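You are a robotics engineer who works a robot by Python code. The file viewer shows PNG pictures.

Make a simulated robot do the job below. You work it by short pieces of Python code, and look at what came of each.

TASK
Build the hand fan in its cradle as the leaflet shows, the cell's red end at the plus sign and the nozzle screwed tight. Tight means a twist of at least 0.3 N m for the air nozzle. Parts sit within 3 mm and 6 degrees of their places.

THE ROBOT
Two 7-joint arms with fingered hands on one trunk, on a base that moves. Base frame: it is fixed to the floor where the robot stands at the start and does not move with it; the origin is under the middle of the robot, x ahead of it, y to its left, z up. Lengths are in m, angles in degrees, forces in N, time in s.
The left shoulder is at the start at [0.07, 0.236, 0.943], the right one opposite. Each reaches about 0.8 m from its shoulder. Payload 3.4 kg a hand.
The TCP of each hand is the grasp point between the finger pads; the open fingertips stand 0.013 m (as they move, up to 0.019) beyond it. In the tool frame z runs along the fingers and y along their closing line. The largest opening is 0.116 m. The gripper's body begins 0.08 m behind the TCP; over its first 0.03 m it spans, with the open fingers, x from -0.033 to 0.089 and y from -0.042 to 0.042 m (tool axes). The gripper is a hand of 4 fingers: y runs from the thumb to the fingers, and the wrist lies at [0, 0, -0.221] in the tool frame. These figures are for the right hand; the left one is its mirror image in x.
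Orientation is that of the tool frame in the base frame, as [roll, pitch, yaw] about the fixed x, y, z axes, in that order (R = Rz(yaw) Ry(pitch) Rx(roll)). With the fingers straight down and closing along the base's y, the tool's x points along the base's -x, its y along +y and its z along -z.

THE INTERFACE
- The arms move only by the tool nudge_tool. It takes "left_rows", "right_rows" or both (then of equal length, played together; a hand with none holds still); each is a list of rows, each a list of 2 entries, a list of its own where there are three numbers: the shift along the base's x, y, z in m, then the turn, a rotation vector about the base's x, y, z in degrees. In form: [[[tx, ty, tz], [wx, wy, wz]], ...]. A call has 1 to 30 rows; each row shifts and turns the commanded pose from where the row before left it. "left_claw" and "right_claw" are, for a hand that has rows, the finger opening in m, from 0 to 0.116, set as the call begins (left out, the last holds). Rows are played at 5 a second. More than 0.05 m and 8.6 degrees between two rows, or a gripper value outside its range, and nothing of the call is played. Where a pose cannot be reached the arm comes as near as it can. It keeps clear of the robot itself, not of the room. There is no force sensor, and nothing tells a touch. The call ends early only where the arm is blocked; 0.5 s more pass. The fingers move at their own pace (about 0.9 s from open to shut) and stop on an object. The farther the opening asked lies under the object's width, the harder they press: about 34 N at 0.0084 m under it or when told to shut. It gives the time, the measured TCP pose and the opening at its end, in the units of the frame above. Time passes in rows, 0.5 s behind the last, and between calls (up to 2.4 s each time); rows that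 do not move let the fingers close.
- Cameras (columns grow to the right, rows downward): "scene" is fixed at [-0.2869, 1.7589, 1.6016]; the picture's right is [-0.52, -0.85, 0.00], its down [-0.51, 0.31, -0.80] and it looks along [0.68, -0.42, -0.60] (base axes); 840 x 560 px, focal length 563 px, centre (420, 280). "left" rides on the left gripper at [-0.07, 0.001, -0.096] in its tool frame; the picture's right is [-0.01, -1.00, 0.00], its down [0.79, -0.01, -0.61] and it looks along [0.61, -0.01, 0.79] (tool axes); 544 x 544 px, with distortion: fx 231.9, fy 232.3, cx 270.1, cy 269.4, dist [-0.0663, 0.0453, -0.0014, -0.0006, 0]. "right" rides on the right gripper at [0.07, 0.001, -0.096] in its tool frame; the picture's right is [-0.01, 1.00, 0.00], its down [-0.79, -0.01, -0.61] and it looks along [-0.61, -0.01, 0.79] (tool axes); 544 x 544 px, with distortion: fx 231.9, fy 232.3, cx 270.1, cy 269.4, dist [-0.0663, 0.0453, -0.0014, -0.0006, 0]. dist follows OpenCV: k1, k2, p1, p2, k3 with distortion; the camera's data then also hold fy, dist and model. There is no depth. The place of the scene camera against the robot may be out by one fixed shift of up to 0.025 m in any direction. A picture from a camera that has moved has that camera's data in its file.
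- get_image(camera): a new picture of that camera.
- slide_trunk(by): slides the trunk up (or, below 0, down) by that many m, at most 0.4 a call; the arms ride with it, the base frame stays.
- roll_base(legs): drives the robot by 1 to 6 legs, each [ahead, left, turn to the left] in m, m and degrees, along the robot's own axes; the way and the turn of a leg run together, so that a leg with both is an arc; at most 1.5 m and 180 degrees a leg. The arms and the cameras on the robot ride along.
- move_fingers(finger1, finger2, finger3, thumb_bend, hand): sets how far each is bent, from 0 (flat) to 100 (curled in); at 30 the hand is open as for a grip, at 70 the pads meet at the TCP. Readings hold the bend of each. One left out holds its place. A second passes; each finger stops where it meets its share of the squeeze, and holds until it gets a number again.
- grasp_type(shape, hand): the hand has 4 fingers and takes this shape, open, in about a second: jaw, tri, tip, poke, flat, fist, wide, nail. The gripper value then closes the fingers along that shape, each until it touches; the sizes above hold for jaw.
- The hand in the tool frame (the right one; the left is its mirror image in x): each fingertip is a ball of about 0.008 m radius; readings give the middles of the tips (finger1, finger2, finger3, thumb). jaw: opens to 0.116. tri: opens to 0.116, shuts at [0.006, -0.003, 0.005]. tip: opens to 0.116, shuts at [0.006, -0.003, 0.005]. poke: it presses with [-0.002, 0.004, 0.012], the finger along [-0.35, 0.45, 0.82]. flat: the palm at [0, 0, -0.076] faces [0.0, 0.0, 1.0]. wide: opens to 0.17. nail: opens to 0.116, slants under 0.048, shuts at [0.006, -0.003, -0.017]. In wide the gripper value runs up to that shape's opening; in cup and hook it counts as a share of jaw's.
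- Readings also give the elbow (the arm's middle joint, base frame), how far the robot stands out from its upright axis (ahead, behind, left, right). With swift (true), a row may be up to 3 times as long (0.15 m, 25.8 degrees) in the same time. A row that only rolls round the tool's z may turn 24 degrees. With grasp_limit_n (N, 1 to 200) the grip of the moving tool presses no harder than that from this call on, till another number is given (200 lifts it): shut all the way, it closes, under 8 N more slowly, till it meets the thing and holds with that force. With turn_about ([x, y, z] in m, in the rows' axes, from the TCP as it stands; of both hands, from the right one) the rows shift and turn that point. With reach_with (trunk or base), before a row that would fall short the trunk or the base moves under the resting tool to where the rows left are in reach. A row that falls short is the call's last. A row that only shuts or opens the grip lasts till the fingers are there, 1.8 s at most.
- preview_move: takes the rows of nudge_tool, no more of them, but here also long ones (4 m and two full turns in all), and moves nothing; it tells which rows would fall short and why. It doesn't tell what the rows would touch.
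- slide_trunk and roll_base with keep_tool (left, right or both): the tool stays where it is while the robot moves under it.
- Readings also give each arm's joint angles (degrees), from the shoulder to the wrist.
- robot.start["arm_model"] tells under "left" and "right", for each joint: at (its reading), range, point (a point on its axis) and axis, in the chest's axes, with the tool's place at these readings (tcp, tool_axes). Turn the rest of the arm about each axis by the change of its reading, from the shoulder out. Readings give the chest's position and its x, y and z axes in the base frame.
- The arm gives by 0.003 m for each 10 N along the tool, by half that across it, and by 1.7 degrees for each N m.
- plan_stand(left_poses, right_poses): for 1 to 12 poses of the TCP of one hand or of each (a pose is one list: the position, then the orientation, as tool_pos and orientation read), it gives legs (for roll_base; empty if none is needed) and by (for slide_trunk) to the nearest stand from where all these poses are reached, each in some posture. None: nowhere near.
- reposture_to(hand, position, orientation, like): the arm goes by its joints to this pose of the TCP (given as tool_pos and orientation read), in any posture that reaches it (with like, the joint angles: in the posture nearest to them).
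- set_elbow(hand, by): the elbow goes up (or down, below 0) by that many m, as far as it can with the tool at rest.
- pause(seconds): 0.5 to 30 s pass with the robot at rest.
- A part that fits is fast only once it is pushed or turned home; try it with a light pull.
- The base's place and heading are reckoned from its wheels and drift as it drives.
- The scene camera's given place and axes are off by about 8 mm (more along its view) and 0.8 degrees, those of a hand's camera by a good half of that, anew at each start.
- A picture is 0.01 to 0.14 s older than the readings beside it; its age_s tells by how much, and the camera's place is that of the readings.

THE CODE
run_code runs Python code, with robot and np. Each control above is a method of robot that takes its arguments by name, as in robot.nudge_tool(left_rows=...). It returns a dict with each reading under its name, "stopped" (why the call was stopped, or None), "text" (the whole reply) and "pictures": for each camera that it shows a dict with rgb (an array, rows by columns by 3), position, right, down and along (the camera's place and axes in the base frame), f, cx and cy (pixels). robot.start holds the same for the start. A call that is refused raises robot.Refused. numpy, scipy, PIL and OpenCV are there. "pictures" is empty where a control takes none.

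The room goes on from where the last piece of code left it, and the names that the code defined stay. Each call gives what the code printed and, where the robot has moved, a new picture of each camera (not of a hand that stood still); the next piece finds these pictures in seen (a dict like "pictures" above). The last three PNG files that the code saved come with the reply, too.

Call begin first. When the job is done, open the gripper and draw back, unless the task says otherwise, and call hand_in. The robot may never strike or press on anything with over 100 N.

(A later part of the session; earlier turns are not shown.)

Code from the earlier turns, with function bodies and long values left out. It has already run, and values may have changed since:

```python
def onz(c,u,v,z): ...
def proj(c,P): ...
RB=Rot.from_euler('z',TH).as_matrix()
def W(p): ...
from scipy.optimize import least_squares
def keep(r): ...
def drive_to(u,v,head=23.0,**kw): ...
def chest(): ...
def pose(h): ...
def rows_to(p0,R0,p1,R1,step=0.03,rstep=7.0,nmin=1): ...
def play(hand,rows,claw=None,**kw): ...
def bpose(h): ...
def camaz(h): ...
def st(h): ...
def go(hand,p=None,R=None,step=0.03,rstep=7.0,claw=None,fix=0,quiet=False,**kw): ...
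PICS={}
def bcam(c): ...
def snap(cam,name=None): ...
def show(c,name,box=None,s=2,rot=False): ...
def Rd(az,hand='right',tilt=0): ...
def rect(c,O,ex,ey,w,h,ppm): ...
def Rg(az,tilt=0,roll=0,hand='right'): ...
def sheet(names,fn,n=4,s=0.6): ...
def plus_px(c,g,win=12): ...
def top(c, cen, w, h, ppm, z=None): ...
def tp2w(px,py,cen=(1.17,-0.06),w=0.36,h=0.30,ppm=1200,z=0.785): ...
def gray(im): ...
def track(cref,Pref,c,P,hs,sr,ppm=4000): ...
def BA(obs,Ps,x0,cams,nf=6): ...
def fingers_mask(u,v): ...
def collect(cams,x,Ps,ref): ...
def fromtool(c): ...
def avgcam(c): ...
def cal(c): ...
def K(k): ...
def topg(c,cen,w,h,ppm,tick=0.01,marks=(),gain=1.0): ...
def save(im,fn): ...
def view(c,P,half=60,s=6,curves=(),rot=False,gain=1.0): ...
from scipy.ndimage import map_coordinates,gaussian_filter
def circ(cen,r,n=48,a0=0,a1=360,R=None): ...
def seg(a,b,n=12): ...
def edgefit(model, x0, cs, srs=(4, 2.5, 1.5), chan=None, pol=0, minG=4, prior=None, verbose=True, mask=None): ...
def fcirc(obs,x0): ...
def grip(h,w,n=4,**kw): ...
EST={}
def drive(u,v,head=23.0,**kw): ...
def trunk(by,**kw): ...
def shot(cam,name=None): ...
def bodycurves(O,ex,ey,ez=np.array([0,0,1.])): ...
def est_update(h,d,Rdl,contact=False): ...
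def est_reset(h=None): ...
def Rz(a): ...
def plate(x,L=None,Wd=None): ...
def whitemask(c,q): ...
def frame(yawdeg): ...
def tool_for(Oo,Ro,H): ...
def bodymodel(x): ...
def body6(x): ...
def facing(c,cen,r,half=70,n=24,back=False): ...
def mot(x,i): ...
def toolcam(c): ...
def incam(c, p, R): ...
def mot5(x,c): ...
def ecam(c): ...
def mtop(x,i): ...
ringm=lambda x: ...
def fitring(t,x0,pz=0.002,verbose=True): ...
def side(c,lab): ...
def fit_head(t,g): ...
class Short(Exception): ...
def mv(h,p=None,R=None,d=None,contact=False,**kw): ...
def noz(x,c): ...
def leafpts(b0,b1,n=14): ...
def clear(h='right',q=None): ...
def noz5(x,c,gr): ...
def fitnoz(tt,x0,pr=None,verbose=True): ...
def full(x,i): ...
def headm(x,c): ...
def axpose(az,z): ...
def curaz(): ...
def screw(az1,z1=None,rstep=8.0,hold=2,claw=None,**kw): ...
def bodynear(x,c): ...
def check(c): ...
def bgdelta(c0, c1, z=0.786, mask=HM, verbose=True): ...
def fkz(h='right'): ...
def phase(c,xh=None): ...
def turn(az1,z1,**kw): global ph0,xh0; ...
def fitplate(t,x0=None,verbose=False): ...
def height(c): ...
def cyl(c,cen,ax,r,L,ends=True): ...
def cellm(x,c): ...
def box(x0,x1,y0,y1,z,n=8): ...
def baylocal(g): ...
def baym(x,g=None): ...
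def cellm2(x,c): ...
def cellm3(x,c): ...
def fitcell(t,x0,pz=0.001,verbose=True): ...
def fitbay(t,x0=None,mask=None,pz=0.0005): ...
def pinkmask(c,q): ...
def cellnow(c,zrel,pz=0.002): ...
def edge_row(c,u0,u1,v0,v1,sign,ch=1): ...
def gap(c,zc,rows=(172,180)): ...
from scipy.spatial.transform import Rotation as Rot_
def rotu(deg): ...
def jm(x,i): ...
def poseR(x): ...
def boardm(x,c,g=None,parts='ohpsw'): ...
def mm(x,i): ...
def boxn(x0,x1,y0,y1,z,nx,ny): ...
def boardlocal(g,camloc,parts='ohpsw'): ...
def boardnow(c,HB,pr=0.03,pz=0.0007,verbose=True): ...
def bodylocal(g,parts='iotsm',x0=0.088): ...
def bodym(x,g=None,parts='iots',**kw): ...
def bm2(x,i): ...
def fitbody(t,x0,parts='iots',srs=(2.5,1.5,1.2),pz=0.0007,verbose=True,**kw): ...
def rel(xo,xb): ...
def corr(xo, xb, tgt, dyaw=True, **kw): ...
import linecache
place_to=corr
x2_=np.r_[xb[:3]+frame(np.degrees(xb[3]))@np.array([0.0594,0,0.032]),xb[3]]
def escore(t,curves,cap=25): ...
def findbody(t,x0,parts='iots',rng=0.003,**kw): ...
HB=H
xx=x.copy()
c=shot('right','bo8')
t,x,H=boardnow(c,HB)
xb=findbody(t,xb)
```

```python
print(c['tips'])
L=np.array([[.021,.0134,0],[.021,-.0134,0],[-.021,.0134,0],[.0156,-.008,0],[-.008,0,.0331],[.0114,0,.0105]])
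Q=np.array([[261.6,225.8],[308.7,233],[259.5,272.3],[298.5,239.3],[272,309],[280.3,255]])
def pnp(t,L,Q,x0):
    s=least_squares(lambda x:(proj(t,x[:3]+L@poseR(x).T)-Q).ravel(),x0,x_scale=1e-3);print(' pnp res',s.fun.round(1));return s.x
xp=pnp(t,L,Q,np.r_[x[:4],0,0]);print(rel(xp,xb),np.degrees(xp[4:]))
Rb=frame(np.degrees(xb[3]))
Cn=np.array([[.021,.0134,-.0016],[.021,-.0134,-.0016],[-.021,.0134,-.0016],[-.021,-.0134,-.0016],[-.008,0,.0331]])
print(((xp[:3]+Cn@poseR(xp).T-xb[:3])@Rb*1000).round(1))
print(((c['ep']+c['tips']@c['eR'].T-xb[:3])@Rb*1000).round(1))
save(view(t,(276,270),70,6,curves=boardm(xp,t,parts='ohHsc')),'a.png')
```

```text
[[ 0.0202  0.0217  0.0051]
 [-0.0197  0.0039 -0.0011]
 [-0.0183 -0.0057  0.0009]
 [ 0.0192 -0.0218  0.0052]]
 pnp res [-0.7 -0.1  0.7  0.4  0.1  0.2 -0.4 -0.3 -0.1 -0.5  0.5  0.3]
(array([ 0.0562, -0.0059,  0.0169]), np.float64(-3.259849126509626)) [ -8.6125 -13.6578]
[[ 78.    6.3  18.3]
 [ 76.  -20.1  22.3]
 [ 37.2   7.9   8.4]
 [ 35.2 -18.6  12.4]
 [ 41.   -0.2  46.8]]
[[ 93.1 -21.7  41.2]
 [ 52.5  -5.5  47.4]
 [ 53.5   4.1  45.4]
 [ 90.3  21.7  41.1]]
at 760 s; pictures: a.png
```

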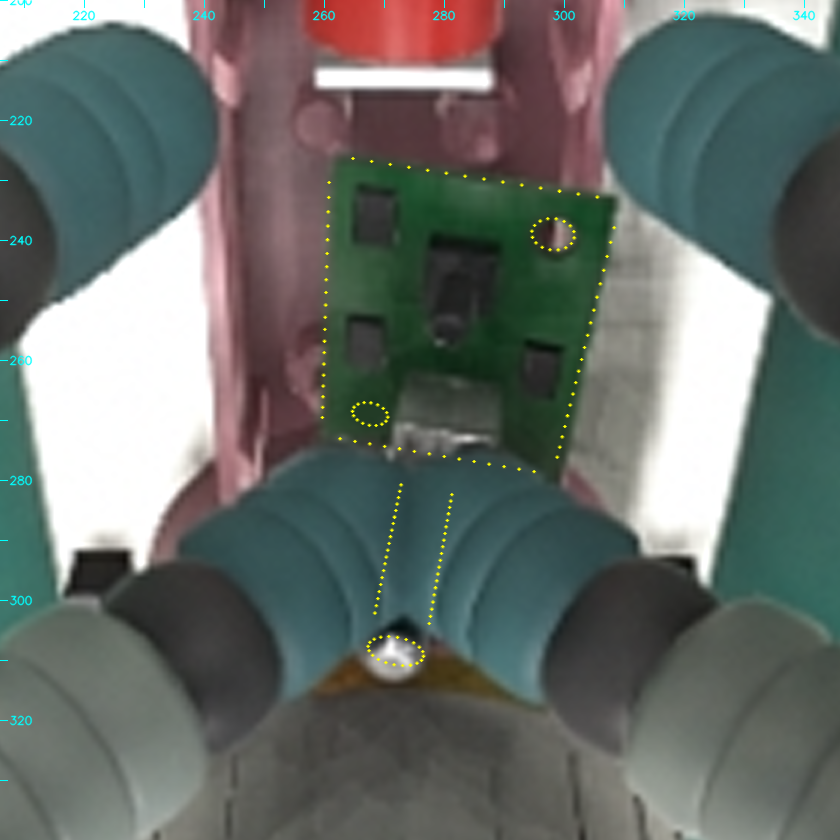

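```python
t3=ecam(K('bo3'));x3b=np.array([1.0564,0.6324,0.7946,-0.0125])
loc=lambda u,v,h:poseR(x3b).T@(onz(t3,u,v,0.7946+h)-x3b[:3])
Lx=np.array([loc(258.5,225.2,.0012),loc(260,247.9,.0012),loc(290,247,.0012),loc(268,260,.009),loc(285.5,259.5,.009),loc(267.8,251.5,0),loc(284.5,251.3,0)]);print((Lx*1000).round(1))
Qx=np.array([[268.5,236.3],[267,257.5],[296.3,262.3],[271.5,270.7],[288.5,273],[273,262.5],[289.5,264.5]])
idx=[0,1,3,4,5]
xp=pnp(t,np.vstack([L[idx],Lx]),np.vstack([Q[idx],Qx]),np.r_[x[:4],0,0]);print(rel(xp,xb),np.degrees(xp[4:]))
print(((xp[:3]+Cn@poseR(xp).T-xb[:3])@Rb*1000).round(1))
save(view(t,(276,270),70,6,curves=boardm(xp,t,parts='ohHsc')),'a.png')
```

```text
[[16.   8.9  1.2]
 [ 1.   8.9  1.2]
 [ 1.2 -9.   1.2]
 [-2.4  4.1  9. ]
 [-2.3 -6.   9. ]
 [-2.4  4.3  0. ]
 [-2.6 -5.8  0. ]]
 pnp res [-0.3  0.2  0.3  0.1 -0.7  0.7 -0.2 -0.   0.7 -0.7 -0.3 -0.3 -0.6 -0.1
 -0.6 -0.5  0.3  0.2  0.3  0.6  0.6 -0.5  0.3  0.2]
(array([ 0.0546, -0.0055,  0.0195]), np.float64(-3.681951971062008)) [-8.5218 -1.0068]
[[ 76.5   6.1  16.3]
 [ 74.7 -20.3  20.3]
 [ 34.5   8.8  15.6]
 [ 32.8 -17.7  19.5]
 [ 46.4  -0.1  52.1]]
at 760 s; pictures: a.png
```

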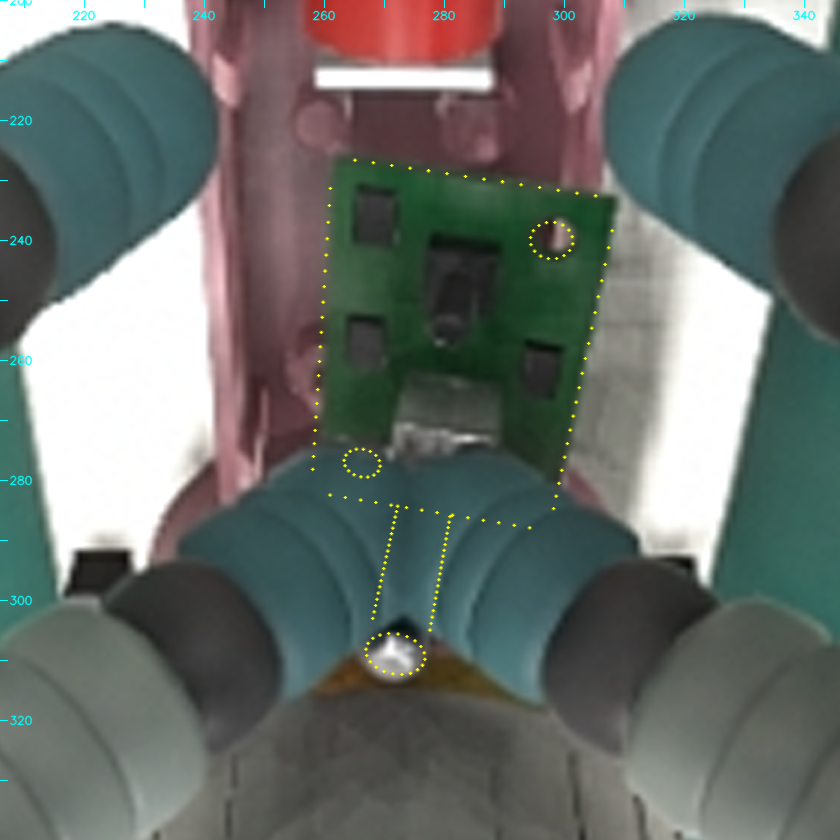

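```python
c8=c
mv('right',d=[0.004,0,0.001],step=0.002,hold=1,contact=True)
c=shot('right','bo9');t=ecam(c);print(c['tips'])
xb=findbody(t,xb)
save(view(t,(276,260),70,6,curves=bodym(xb,parts='ion')),'a.png')
```

```text
right est [849.6 591.8 834.7] az 271.6 inn [-1.6 -0.9 -0.2] [-0.   0.1 -0.2] w 0.0292 q [50, 91, -81, 137, 66, -69, -131]
[[ 0.0202  0.0217  0.0051]
 [-0.0197  0.0039 -0.0011]
 [-0.0183 -0.0057  0.0009]
 [ 0.0192 -0.0218  0.0052]]
 body [847.3 664.8 788.3] -0.65 scores [4239, 4239, 4238, 3202]
at 761 s; pictures: scene, right, a.png
```

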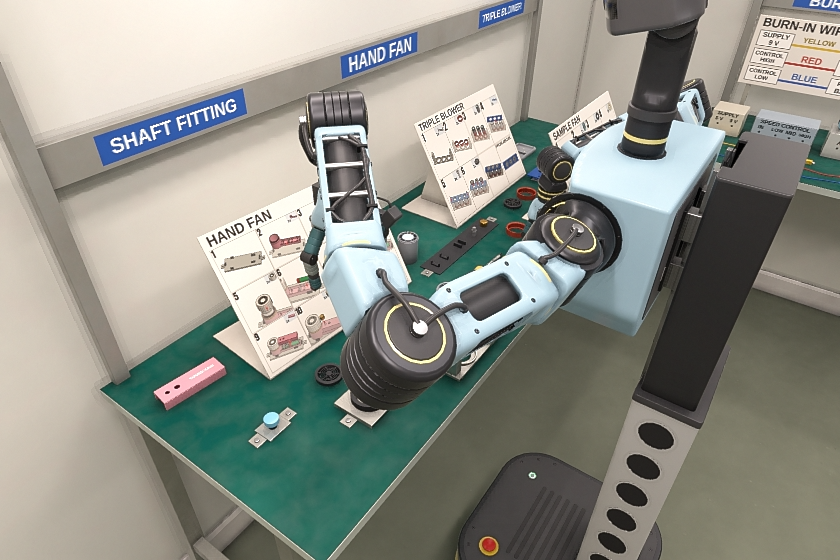

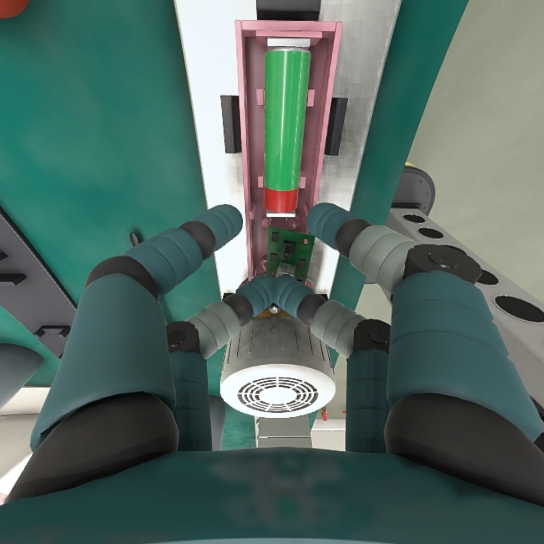

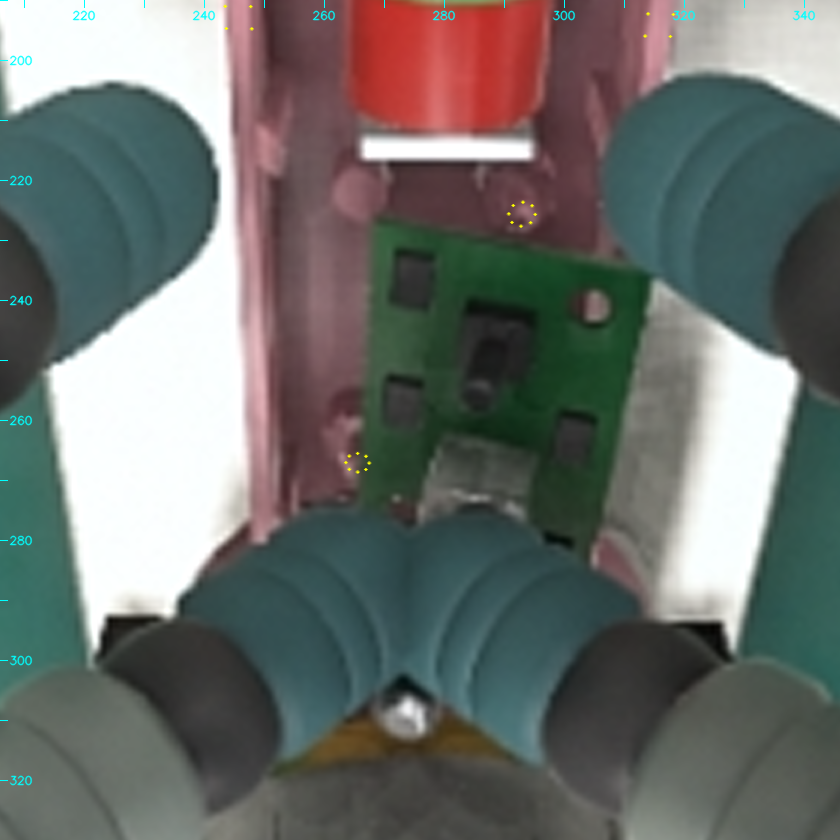

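```python
mv('right',d=[-0.002,0,0],step=0.002,contact=True)
r=grip('right',0.04,6)
c=shot('right','bo10');t=ecam(c);print(c['tips'])
xb=findbody(t,xb)
save(view(t,(276,260),70,6,curves=bodym(xb,parts='ion')),'a.png')
```

```text
right est [847.6 591.8 834.7] az 271.6 inn [-0.4 -0.8  0.3] [-0.   0.1 -0.1] w 0.0292 q [50, 91, -81, 137, 66, -69, -131]
[[ 0.0184  0.0282  0.0048]
 [-0.0187  0.0285  0.0041]
 [-0.0178 -0.0262  0.004 ]
 [ 0.0192 -0.0281  0.0053]]
 body [846.8 664.7 788.1] -0.69 scores [4134, 4134, 4133, 3335]
at 764 s; pictures: scene, right, a.png
```

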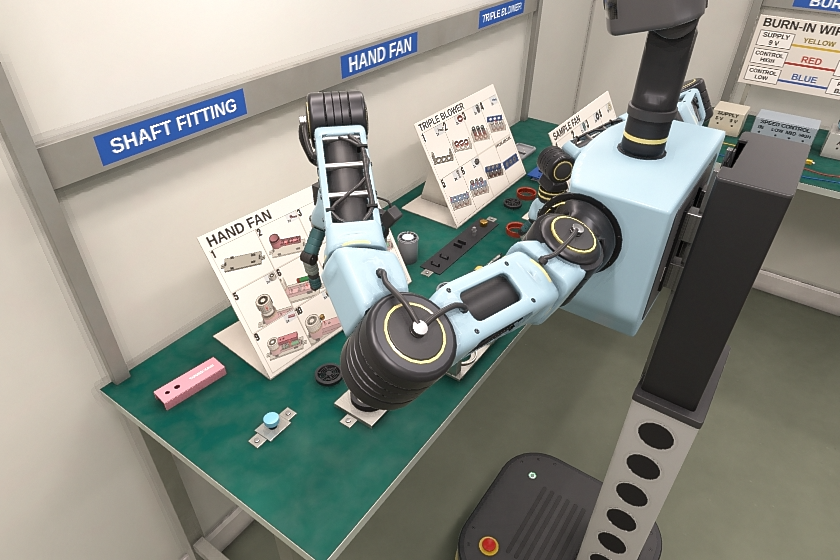

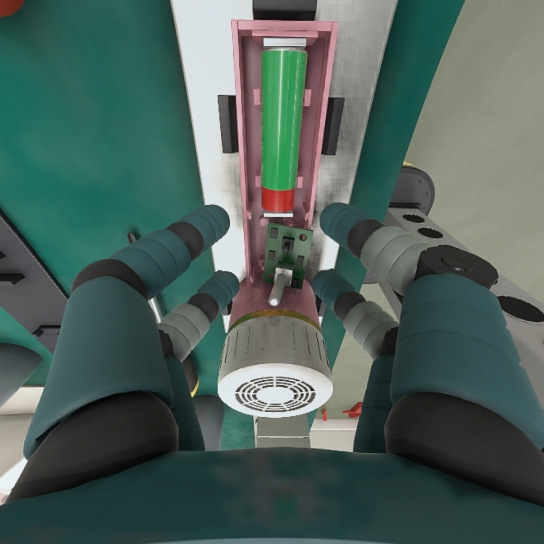

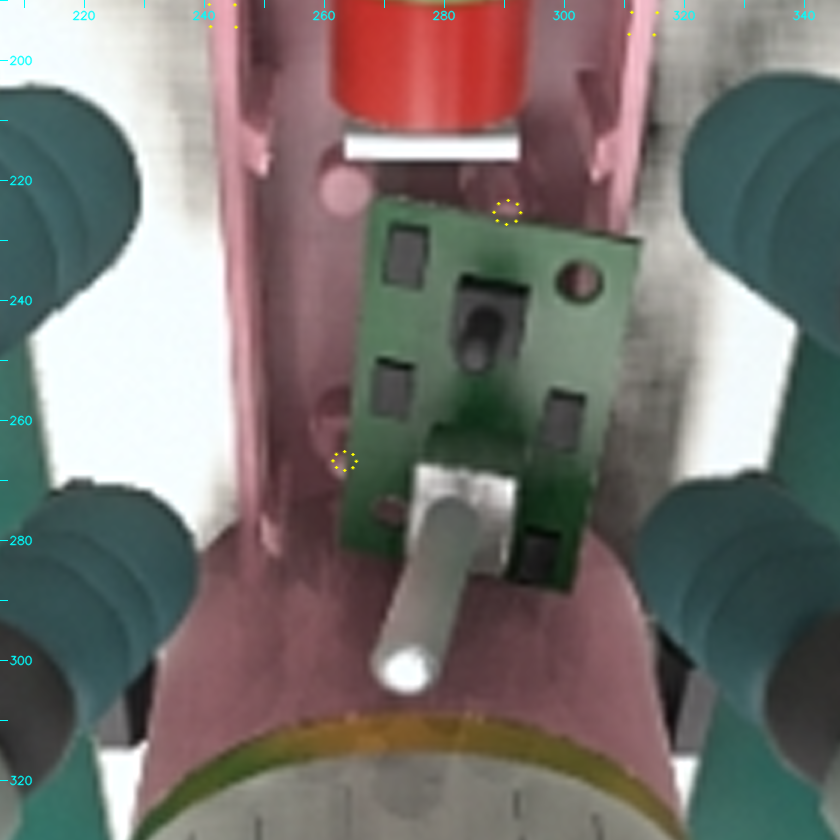

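```python
L8=np.array([[.021,.0134,0],[.021,-.0134,0],[-.021,.0134,0],[-.021,-.0134,0],[.0156,-.008,0],[-.0156,.008,0],[-.008,0,.0331],[.0114,0,.0105]])
Q8=np.array([[267.7,222.7],[312.8,230],[262.7,281],[301.3,288.5],[302.5,237],[271.3,275],[273.7,301.5],[285.5,249.5]])
xp=pnp(t,L8,Q8,xp)
xp=edgefit(lambda x,i:boardm(x,t,parts='ohHsc'),xp,[t],srs=(2,1.2),minG=8)
print(rel(xp,xb),np.degrees(xp[4:]));Rb=frame(np.degrees(xb[3]))
print(((xp[:3]+Cn@poseR(xp).T-xb[:3])@Rb*1000).round(1))
save(view(t,(276,260),70,6,curves=boardm(xp,t,parts='ohHsc')),'a.png')
ims=[view(K(k),(272,270),(130,90),3) for k in ('nail30','nail12','jaw20','tip12')]
for k in ('nail30','nail12','jaw20','tip12','jaw0'): print(k,PICS[k].get('tips'))
save(np.vstack([np.hstack(ims[:2]),np.hstack(ims[2:])]),'b.png')
```

```text
pnp res [-0.3 -0.1  0.5  0.3  0.  -0.5  0.3 -0.2 -0.1  0.2 -0.2  0.6  0.1 -0.2
 -0.3 -0.2]
fit [ 0.84    0.6099  0.8044 -0.0779 -0.2101  0.0456] n 105 mad 0.31
(array([ 0.0549, -0.0061,  0.0163]), np.float64(-3.7800157859603267)) [-12.0407   2.6128]
[[ 76.5   5.2  11. ]
 [ 74.9 -21.   16.6]
 [ 34.7   8.2  12.9]
 [ 33.1 -18.   18.5]
 [ 48.9   1.3  49. ]]
nail30 [[ 0.0188  0.0232 -0.0172]
 [-0.0196  0.0225 -0.0169]
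 [-0.0191 -0.0235 -0.0175]
 [ 0.0191 -0.0237 -0.0181]]
nail12 [[ 0.0188  0.014  -0.017 ]
 [-0.0188  0.0143 -0.0164]
 [-0.0187 -0.0141 -0.0169]
 [ 0.0195 -0.0141 -0.0163]]
jaw20 [[ 0.019   0.0178  0.0041]
 [-0.0187  0.0178  0.0038]
 [-0.0191 -0.0185  0.0045]
 [ 0.0189 -0.0182  0.0047]]
tip12 [[ 0.0194  0.0133  0.005 ]
 [-0.0191  0.0129  0.0044]
 [-0.02   -0.0129  0.0032]
 [ 0.0193 -0.0136  0.0038]]
jaw0 [[ 0.0191  0.0075  0.0037]
 [-0.0189  0.0041  0.0038]
 [-0.0188 -0.0038  0.0029]
 [ 0.0192 -0.0024  0.0031]]
at 764 s; pictures: a.png, b.png
```

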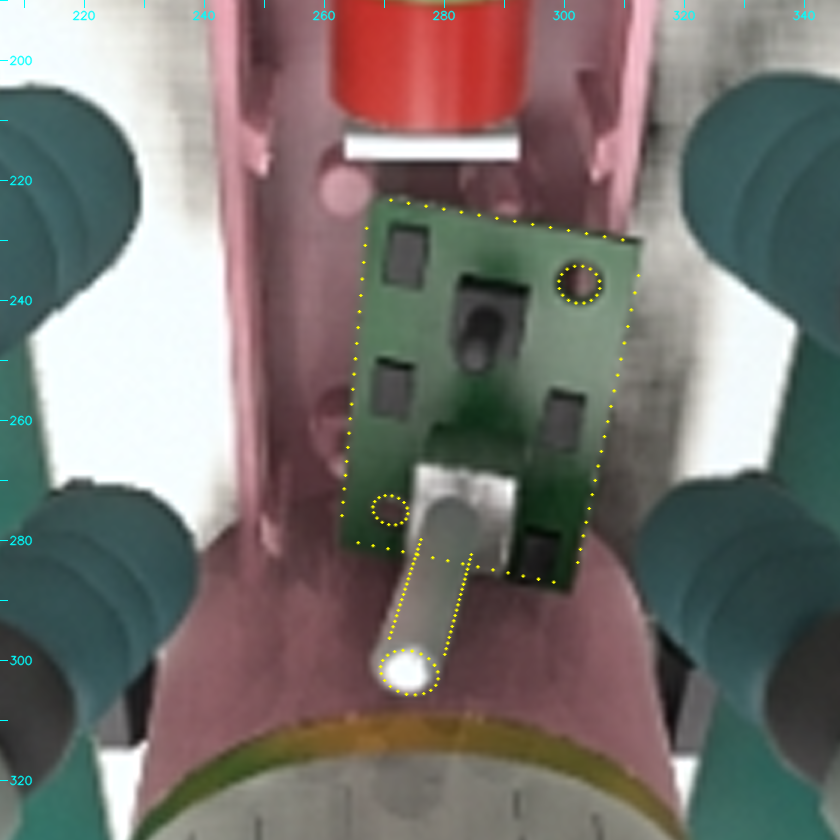

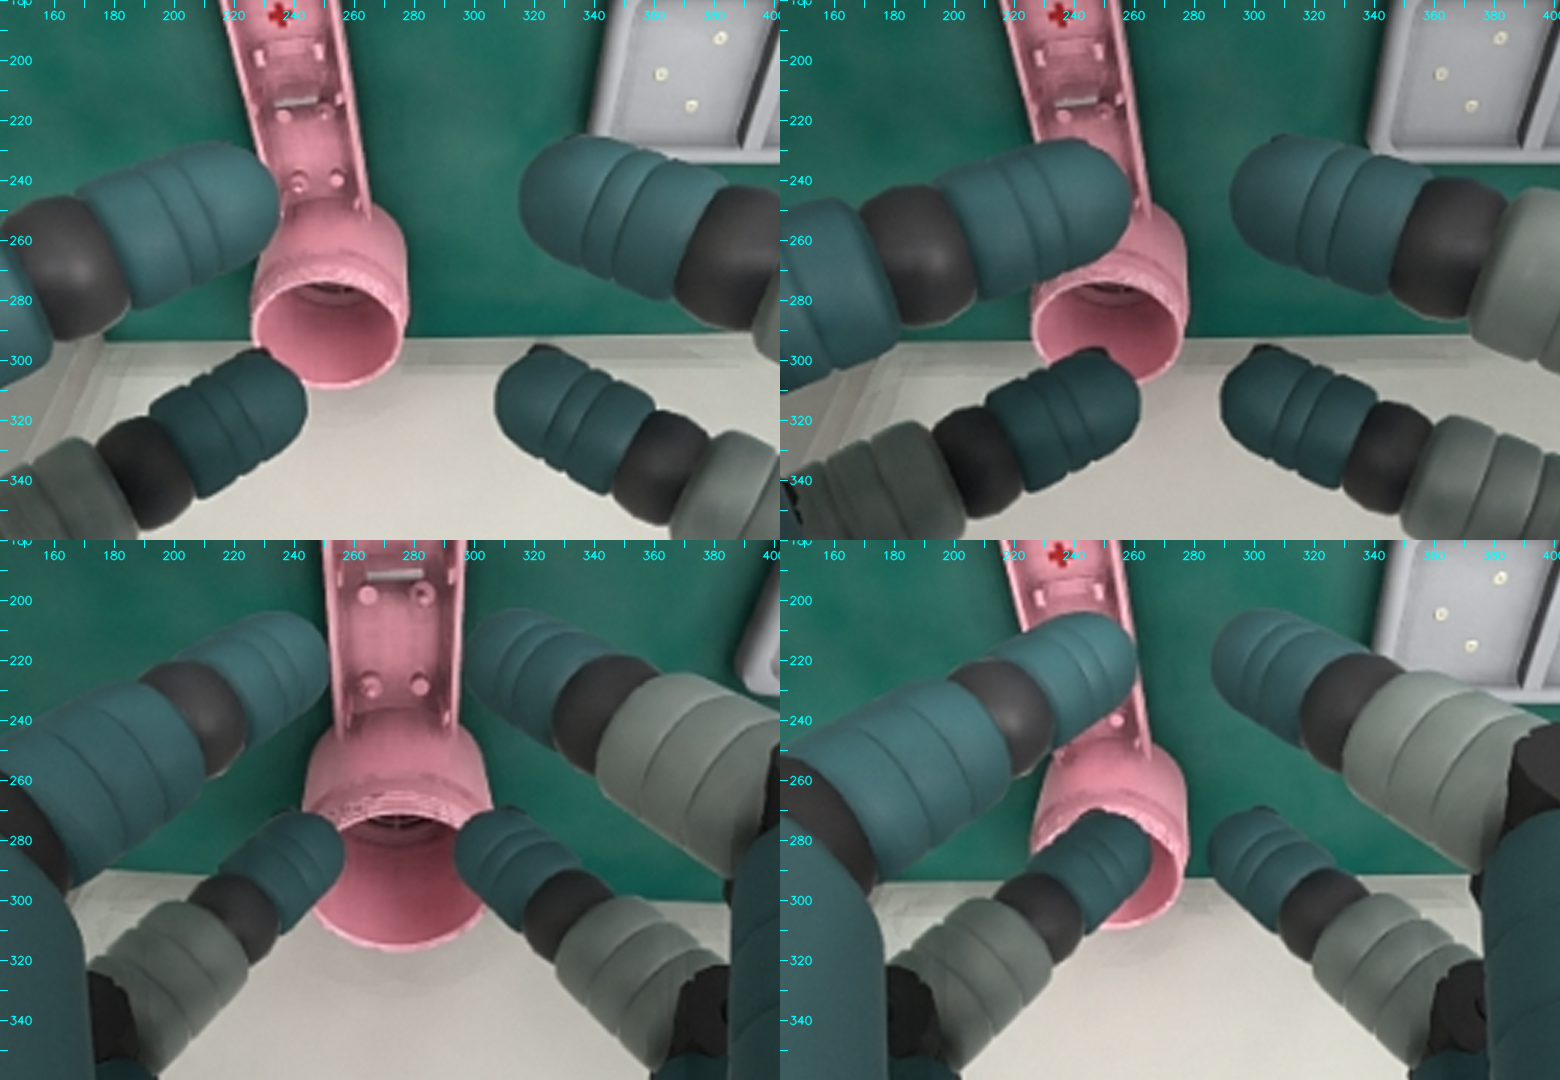

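```python
FL=np.diag([1.,-1,-1])
def shaftpose(xo,h=0.024,ox=-0.0185):
    Ro=poseR(xo);Rt=Ro@FL;G=xo[:3]+Ro@np.array([-0.008,0,h]);return G-Rt@np.array([ox,0,0.004]),Rt
pt,Rt=shaftpose(xp)
e=EST['right'];print(pt,e['p'])
print(robot.preview_move(right_rows=rows_to(W(e['p']),RB@e['R'],W(pt),RB@Rt,0.002,3))['text'])
mv('right',pt,Rt,step=0.002,rstep=3,claw=0.022,grasp_limit_n=8,hold=3,contact=True);clear()
c=shot('right','bo11');t=ecam(c);print(c['tips'])
xb=findbody(t,xb,rng=0.004)
xp=edgefit(lambda x,i:boardm(x,t,parts='ohHsc'),xp,[t],srs=(4,2,1.2),minG=8,prior=lambda x:(x-xp)/[.005,.005,.001,.03,.03,.03])
print(rel(xp,xb),np.degrees(xp[4:]))
sh=xp[:3]+poseR(xp)@np.array([-0.008,0,0.024]);print('shaft in tool',c['eR'].T@(sh-c['ep'])*1000)
save(view(t,(276,260),70,6,curves=boardm(xp,t,parts='ohHsc')+bodym(xb,parts='ion')),'a.png')
```

```text
[0.8449 0.5977 0.8313] [0.8476 0.5918 0.8347]
every row is in reach
right fingertips at the last pose, as now bent (base frame): [[0.523, 0.853, 0.831], [0.511, 0.889, 0.834], [0.562, 0.907, 0.822], [0.575, 0.871, 0.82]]
right est [844.9 597.7 831.3] az 265.3 inn [-0.5 -0.5  1.1] [ 0.  -0.   0.2] w 0.0212 q [51, 85, -79, 128, 80, -76, -132]
  clear: upper 230(SF), fore 114(SF), hand 129(SF), cam 79(SF) elbow [0.674 0.394 1.158]
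[[ 0.0189  0.0185  0.0048]
 [-0.0194  0.0181  0.0045]
 [-0.0186 -0.0187  0.0048]
 [ 0.0191 -0.0191  0.0049]]
 body [847.5 663.9 786.8] -1.09 scores [3416, 3415, 2872, 2749]
fit [ 0.8404  0.6083  0.8039 -0.0952 -0.2094  0.0341] n 111 mad 0.26
(array([ 0.0557, -0.0061,  0.0172]), np.float64(-4.368644346612192)) [-11.9955   1.9556]
shaft in tool [-17.1205  -0.6566   4.3458]
at 765 s; pictures: scene, right, a.png
```

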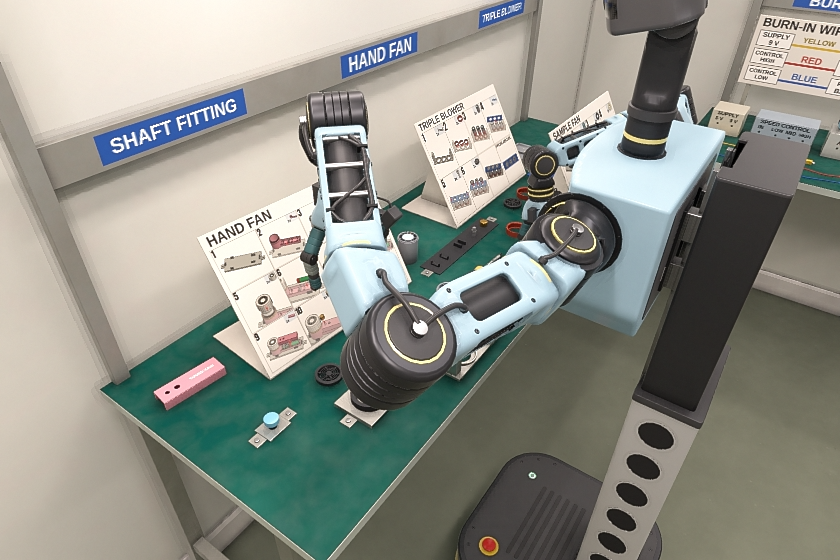

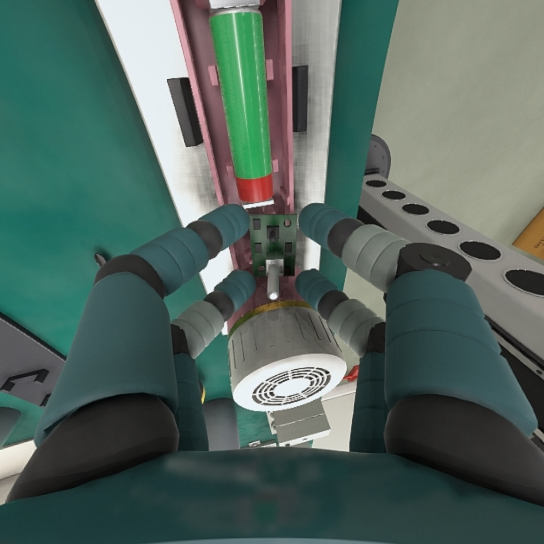

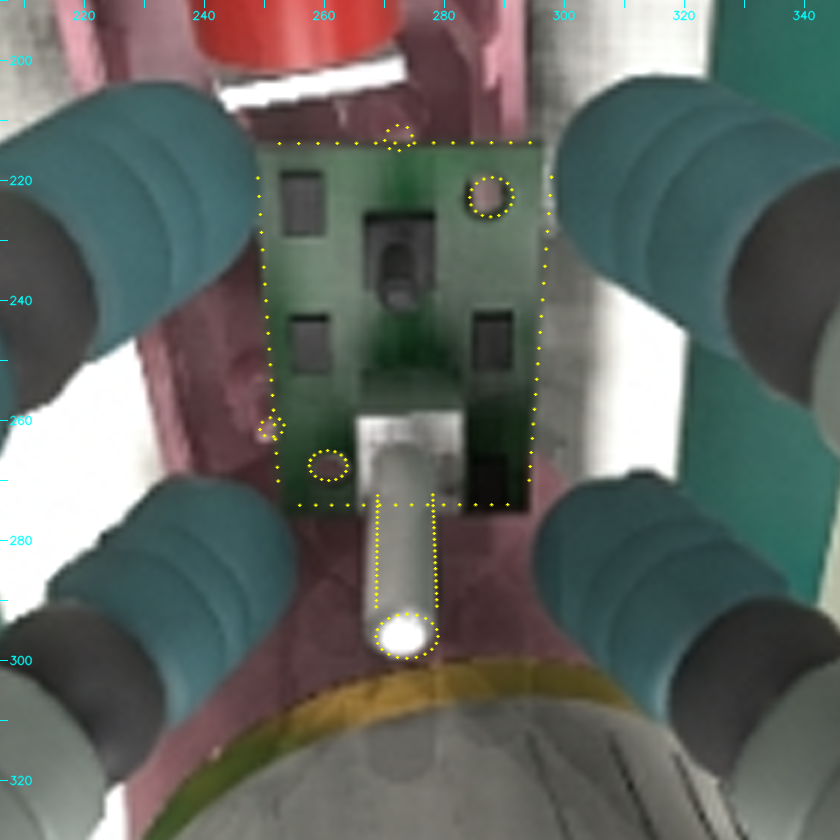

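```python
r=robot.move_fingers(finger2=76,finger3=76,hand='right');keep(r)
print(r['right_bend'],r['right_fingertips'])
c=shot('right','bo12');t=ecam(c)
HB=dict(p=c['eR'].T@(xp[:3]-c['ep'])+[-0.001,0,0.001],R=c['eR'].T@poseR(xp))
t,x,H=boardnow(c,HB)
sh=H['p']+H['R']@np.array([-0.008,0,0.026]);print('shaft in tool',sh*1000)
save(view(t,(276,260),70,6,curves=boardm(x,t,parts='ohHsc')),'a.png')
```

```text
[63.0, 70.0, 70.0, 63.0] [[0.0189, 0.0185, 0.0048], [-0.0197, 0.0099, 0.0014], [-0.0191, -0.0086, 0.0011], [0.0191, -0.0191, 0.0049]]
 board [840.3 608.9 803.7] [ -4.1 -10.9   4.2] in hand [-9.6 -0.5 28.6]
shaft in tool [-16.8746   0.0725   2.3784]
at 766 s; pictures: scene, a.png
```

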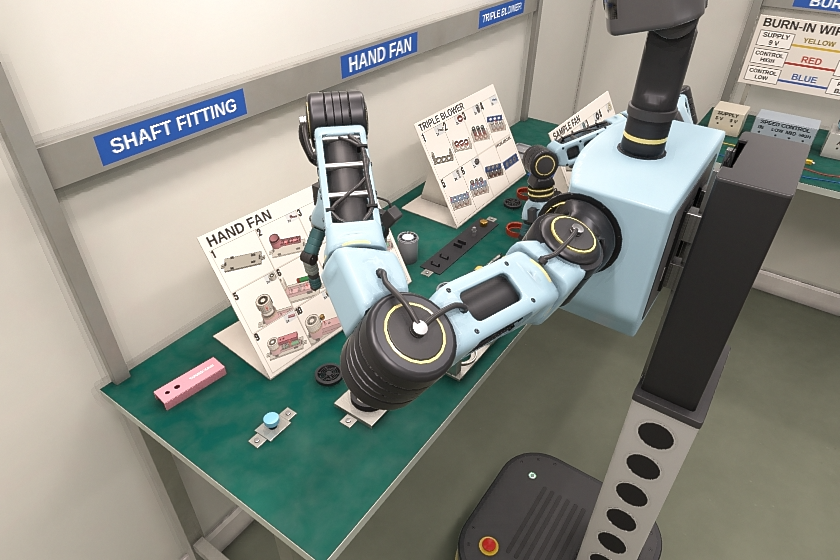

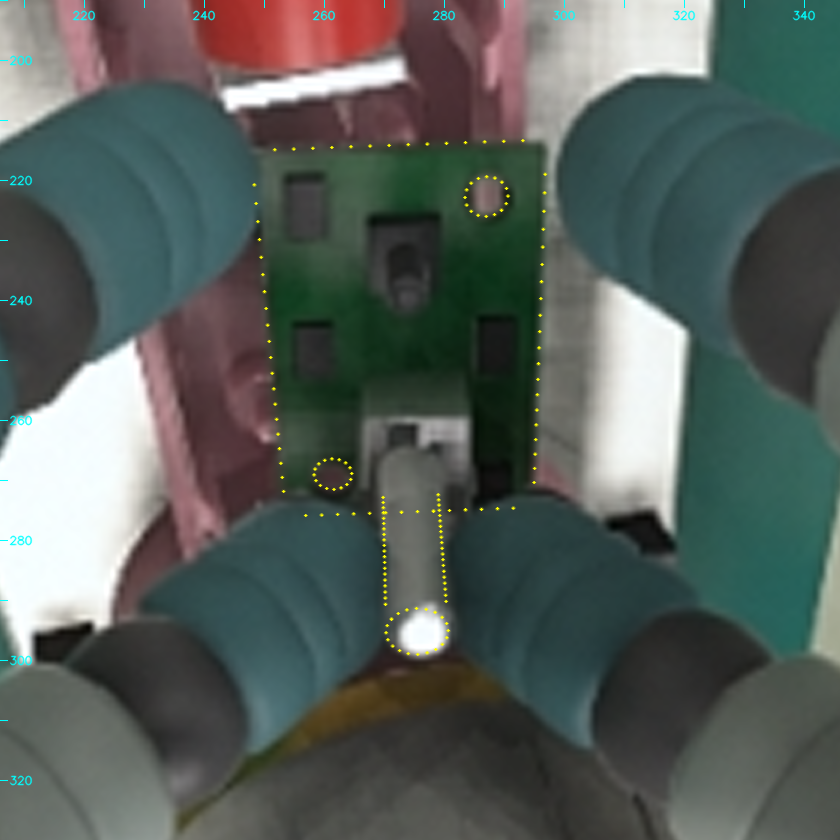

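```python
r=robot.move_fingers(finger2=62,finger3=62,hand='right');keep(r)
print(r['right_bend'],r['right_fingertips'])
e=EST['right']
mv('right',d=e['R']@np.array([0.0017,0,0]),hold=2,contact=True)
c=shot('right','bo13');t=ecam(c);print(c['tips'])
xb=findbody(t,xb,rng=0.002)
xp=edgefit(lambda x,i:boardm(x,t,parts='ohHs'),xp,[t],srs=(4,2,1.2),minG=8,prior=lambda x:np.r_[((x-xp)/[.005,.005,1,.03,.03,.03]),(x[2]-xb[2]-0.0163)/0.0002])
print(rel(xp,xb),np.degrees(xp[4:]))
sh=xp[:3]+poseR(xp)@np.array([-0.008,0,0.026]);print('shaft in tool',c['eR'].T@(sh-c['ep'])*1000)
save(view(t,(276,260),70,6,curves=boardm(xp,t,parts='ohHsc')+bodym(xb,parts='ion')),'a.png')
```

```text
[63.0, 63.0, 63.0, 63.0] [[0.0189, 0.0185, 0.0048], [-0.0183, 0.0195, 0.0043], [-0.019, -0.0191, 0.004], [0.0191, -0.0191, 0.0049]]
right est [844.7 596.  831.2] az 265.3 inn [ 0.1 -0.4  1.3] [-0.  -0.1  0.2] w 0.0228 q [51, 85, -79, 128, 80, -76, -133]
[[ 0.0189  0.0185  0.0048]
 [-0.0183  0.0195  0.0043]
 [-0.0189 -0.0205  0.0049]
 [ 0.0191 -0.0191  0.0049]]
 body [846.8 663.5 787.1] -1.11 scores [3374, 3374, 3373, 2744]
fit [ 0.8399  0.6079  0.8034 -0.0956 -0.1978  0.035 ] n 78 mad 0.18
(array([ 0.0558, -0.0058,  0.0163]), np.float64(-4.367373932165537)) [-11.3316   2.0041]
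shaft in tool [-18.3281  -0.04     2.9496]
at 768 s; pictures: scene, a.png
```

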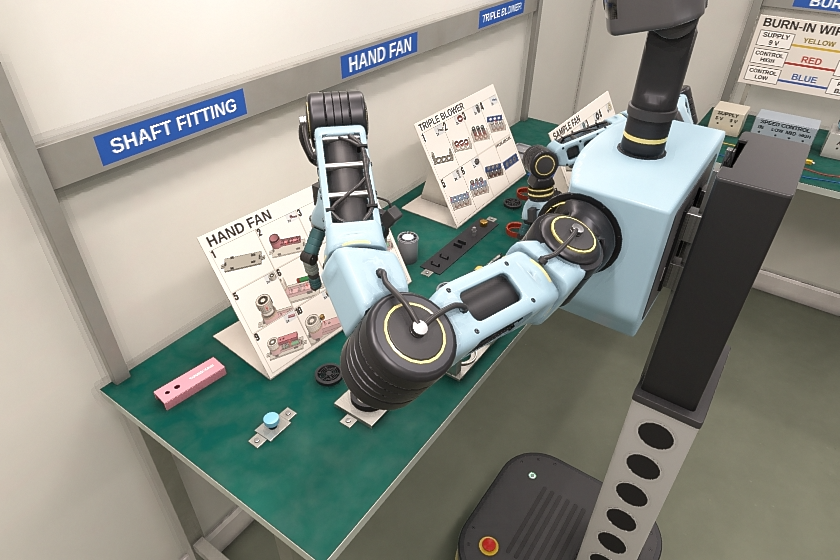

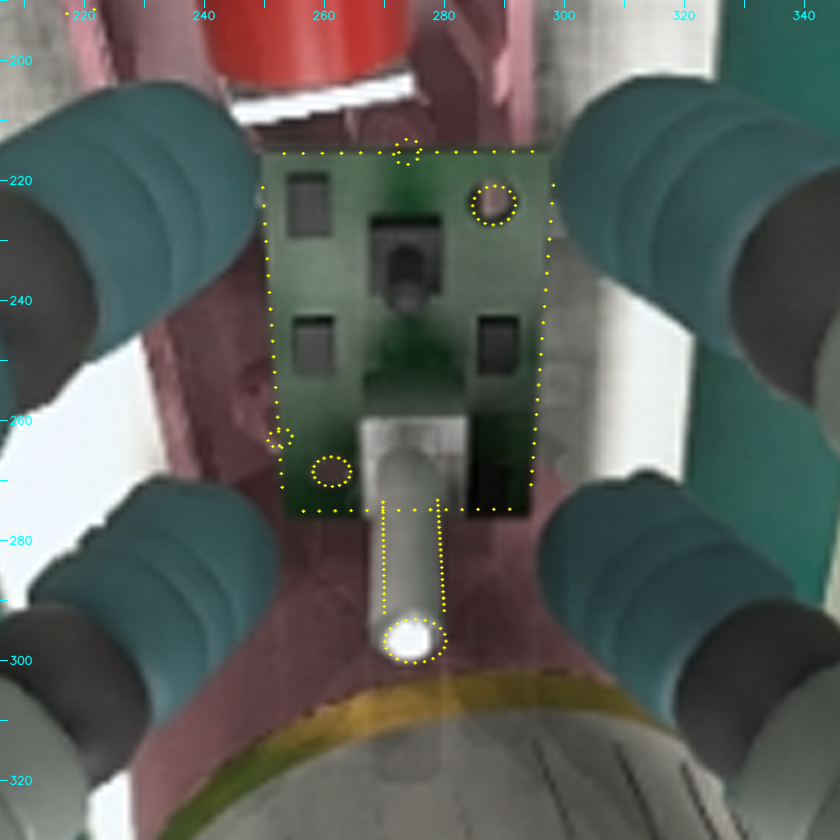

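```python
e=EST['right']
mv('right',d=e['R']@np.array([0.0009,0,0]),hold=2,contact=True)
c=shot('right','bo14');t=ecam(c)
xb=findbody(t,xb,rng=0.002)
xp=edgefit(lambda x,i:boardm(x,t,parts='ohHs'),xp,[t],srs=(4,2,1.2),minG=8,prior=lambda x:np.r_[((x-xp)/[.005,.005,1,.03,.03,.03]),(x[2]-xb[2]-0.0163)/0.0002])
sh=xp[:3]+poseR(xp)@np.array([-0.008,0,0.026]);sh=c['eR'].T@(sh-c['ep']);print('shaft in tool',sh*1000)
if abs(sh[0]+0.0191)<0.0008:
    r=robot.move_fingers(finger2=76,finger3=76,hand='right');keep(r)
    print(r['right_bend'],r['right_fingertips'])
    c=shot('right','bo15');t=ecam(c)
    HB=dict(p=c['eR'].T@(xp[:3]-c['ep']),R=c['eR'].T@poseR(xp))
    t,x,H=boardnow(c,HB,pz=0.0003)
    sh=H['p']+H['R']@np.array([-0.008,0,0.026]);print('shaft in tool',sh*1000)
save(view(t,(276,260),70,6,curves=boardm(x,t,parts='ohHsc')),'a.png')
```

```text
right est [844.7 595.1 831.2] az 265.3 inn [-0.4  0.6 -0.8] [-0.  -0.1  0.2] w 0.0228 q [51, 85, -79, 128, 80, -76, -133]
 body [846.6 663.6 787.7] -1.09 scores [3436, 3435, 3435, 3435]
fit [ 0.8398  0.6079  0.804  -0.1043 -0.2287  0.0394] n 81 mad 0.14
shaft in tool [-19.0902  -0.7075   2.2983]
[63.0, 70.0, 70.0, 63.0] [[0.0189, 0.0185, 0.0048], [-0.0196, 0.0087, 0.0022], [-0.0184, -0.0097, 0.0016], [0.0191, -0.0191, 0.0049]]
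 board [840.6 607.9 804.1] [ -4.4 -11.7   2.7] in hand [-11.1  -0.8  28.1]
shaft in tool [-19.0879  -0.6025   2.0787]
at 770 s; pictures: scene, a.png
```

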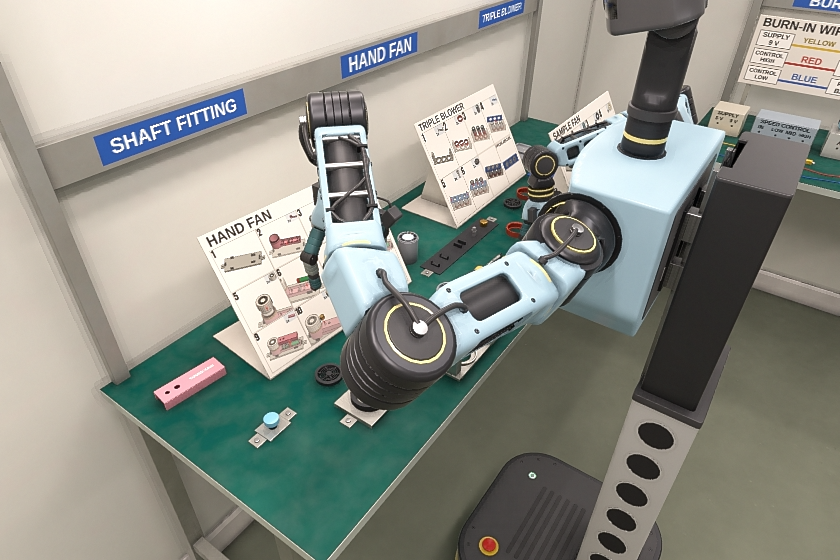

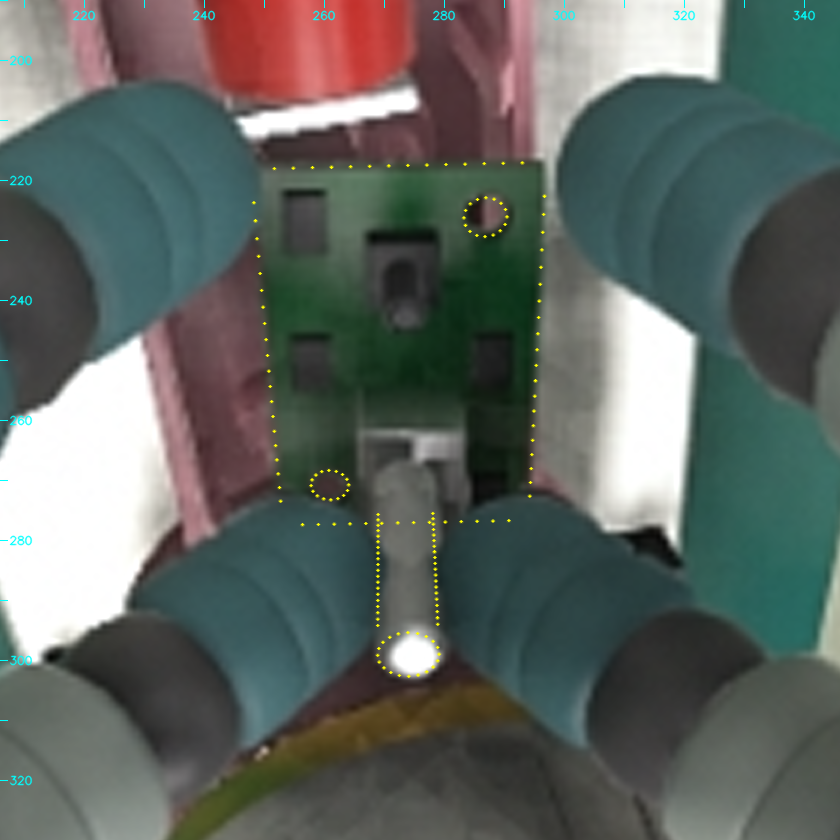

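```python
HB=H
mv('right',d=[0.001,-0.002,0.005],step=0.002,contact=True)
Rb=frame(np.degrees(xb[3]))
pt,Rt=tool_for(xb[:3]+Rb@np.array([0.0597,0,0.022]),Rb,HB)
Rt=Rb@FL@Rot_.from_rotvec([0,0,Rot_.from_matrix((Rb@FL).T@Rt).as_rotvec()[2]]).as_matrix()
pt=xb[:3]+Rb@np.array([0.0597,0,0.022])-Rt@HB['p']
mv('right',pt,Rt,step=0.003,rstep=3,hold=2,contact=True)
c=shot('right','bo16')
t,x,H=boardnow(c,HB,pz=0.0004);xb=findbody(t,xb,rng=0.004);print(rel(x,xb))
save(view(t,(276,250),70,6,curves=boardm(x,t,parts='ohHs')+bodym(xb,parts='iopn')),'a.png')
```

```text
right est [845.7 593.1 836.2] az 265.3 inn [-0.4 -0.2 -0.6] [ 0.1 -0.2  0.3] w 0.0228 q [52, 85, -79, 128, 81, -76, -133]
right est [844.5 592.8 837.8] az 268.9 inn [-0.3 -0.  -0.2] [0.  0.1 0.1] w 0.0229 q [49, 92, -80, 138, 66, -69, -128]
 board [844.4 605.4 809.6] [-0.9 -0.7  1.9] in hand [-12.6   0.4  28.2]
 body [847.2 664.4 788. ] -1.09 scores [4358, 4357, 4357, 3254]
(array([ 0.059 , -0.0017,  0.0217]), np.float64(0.216385911610307))
at 773 s; pictures: scene, right, a.png
```

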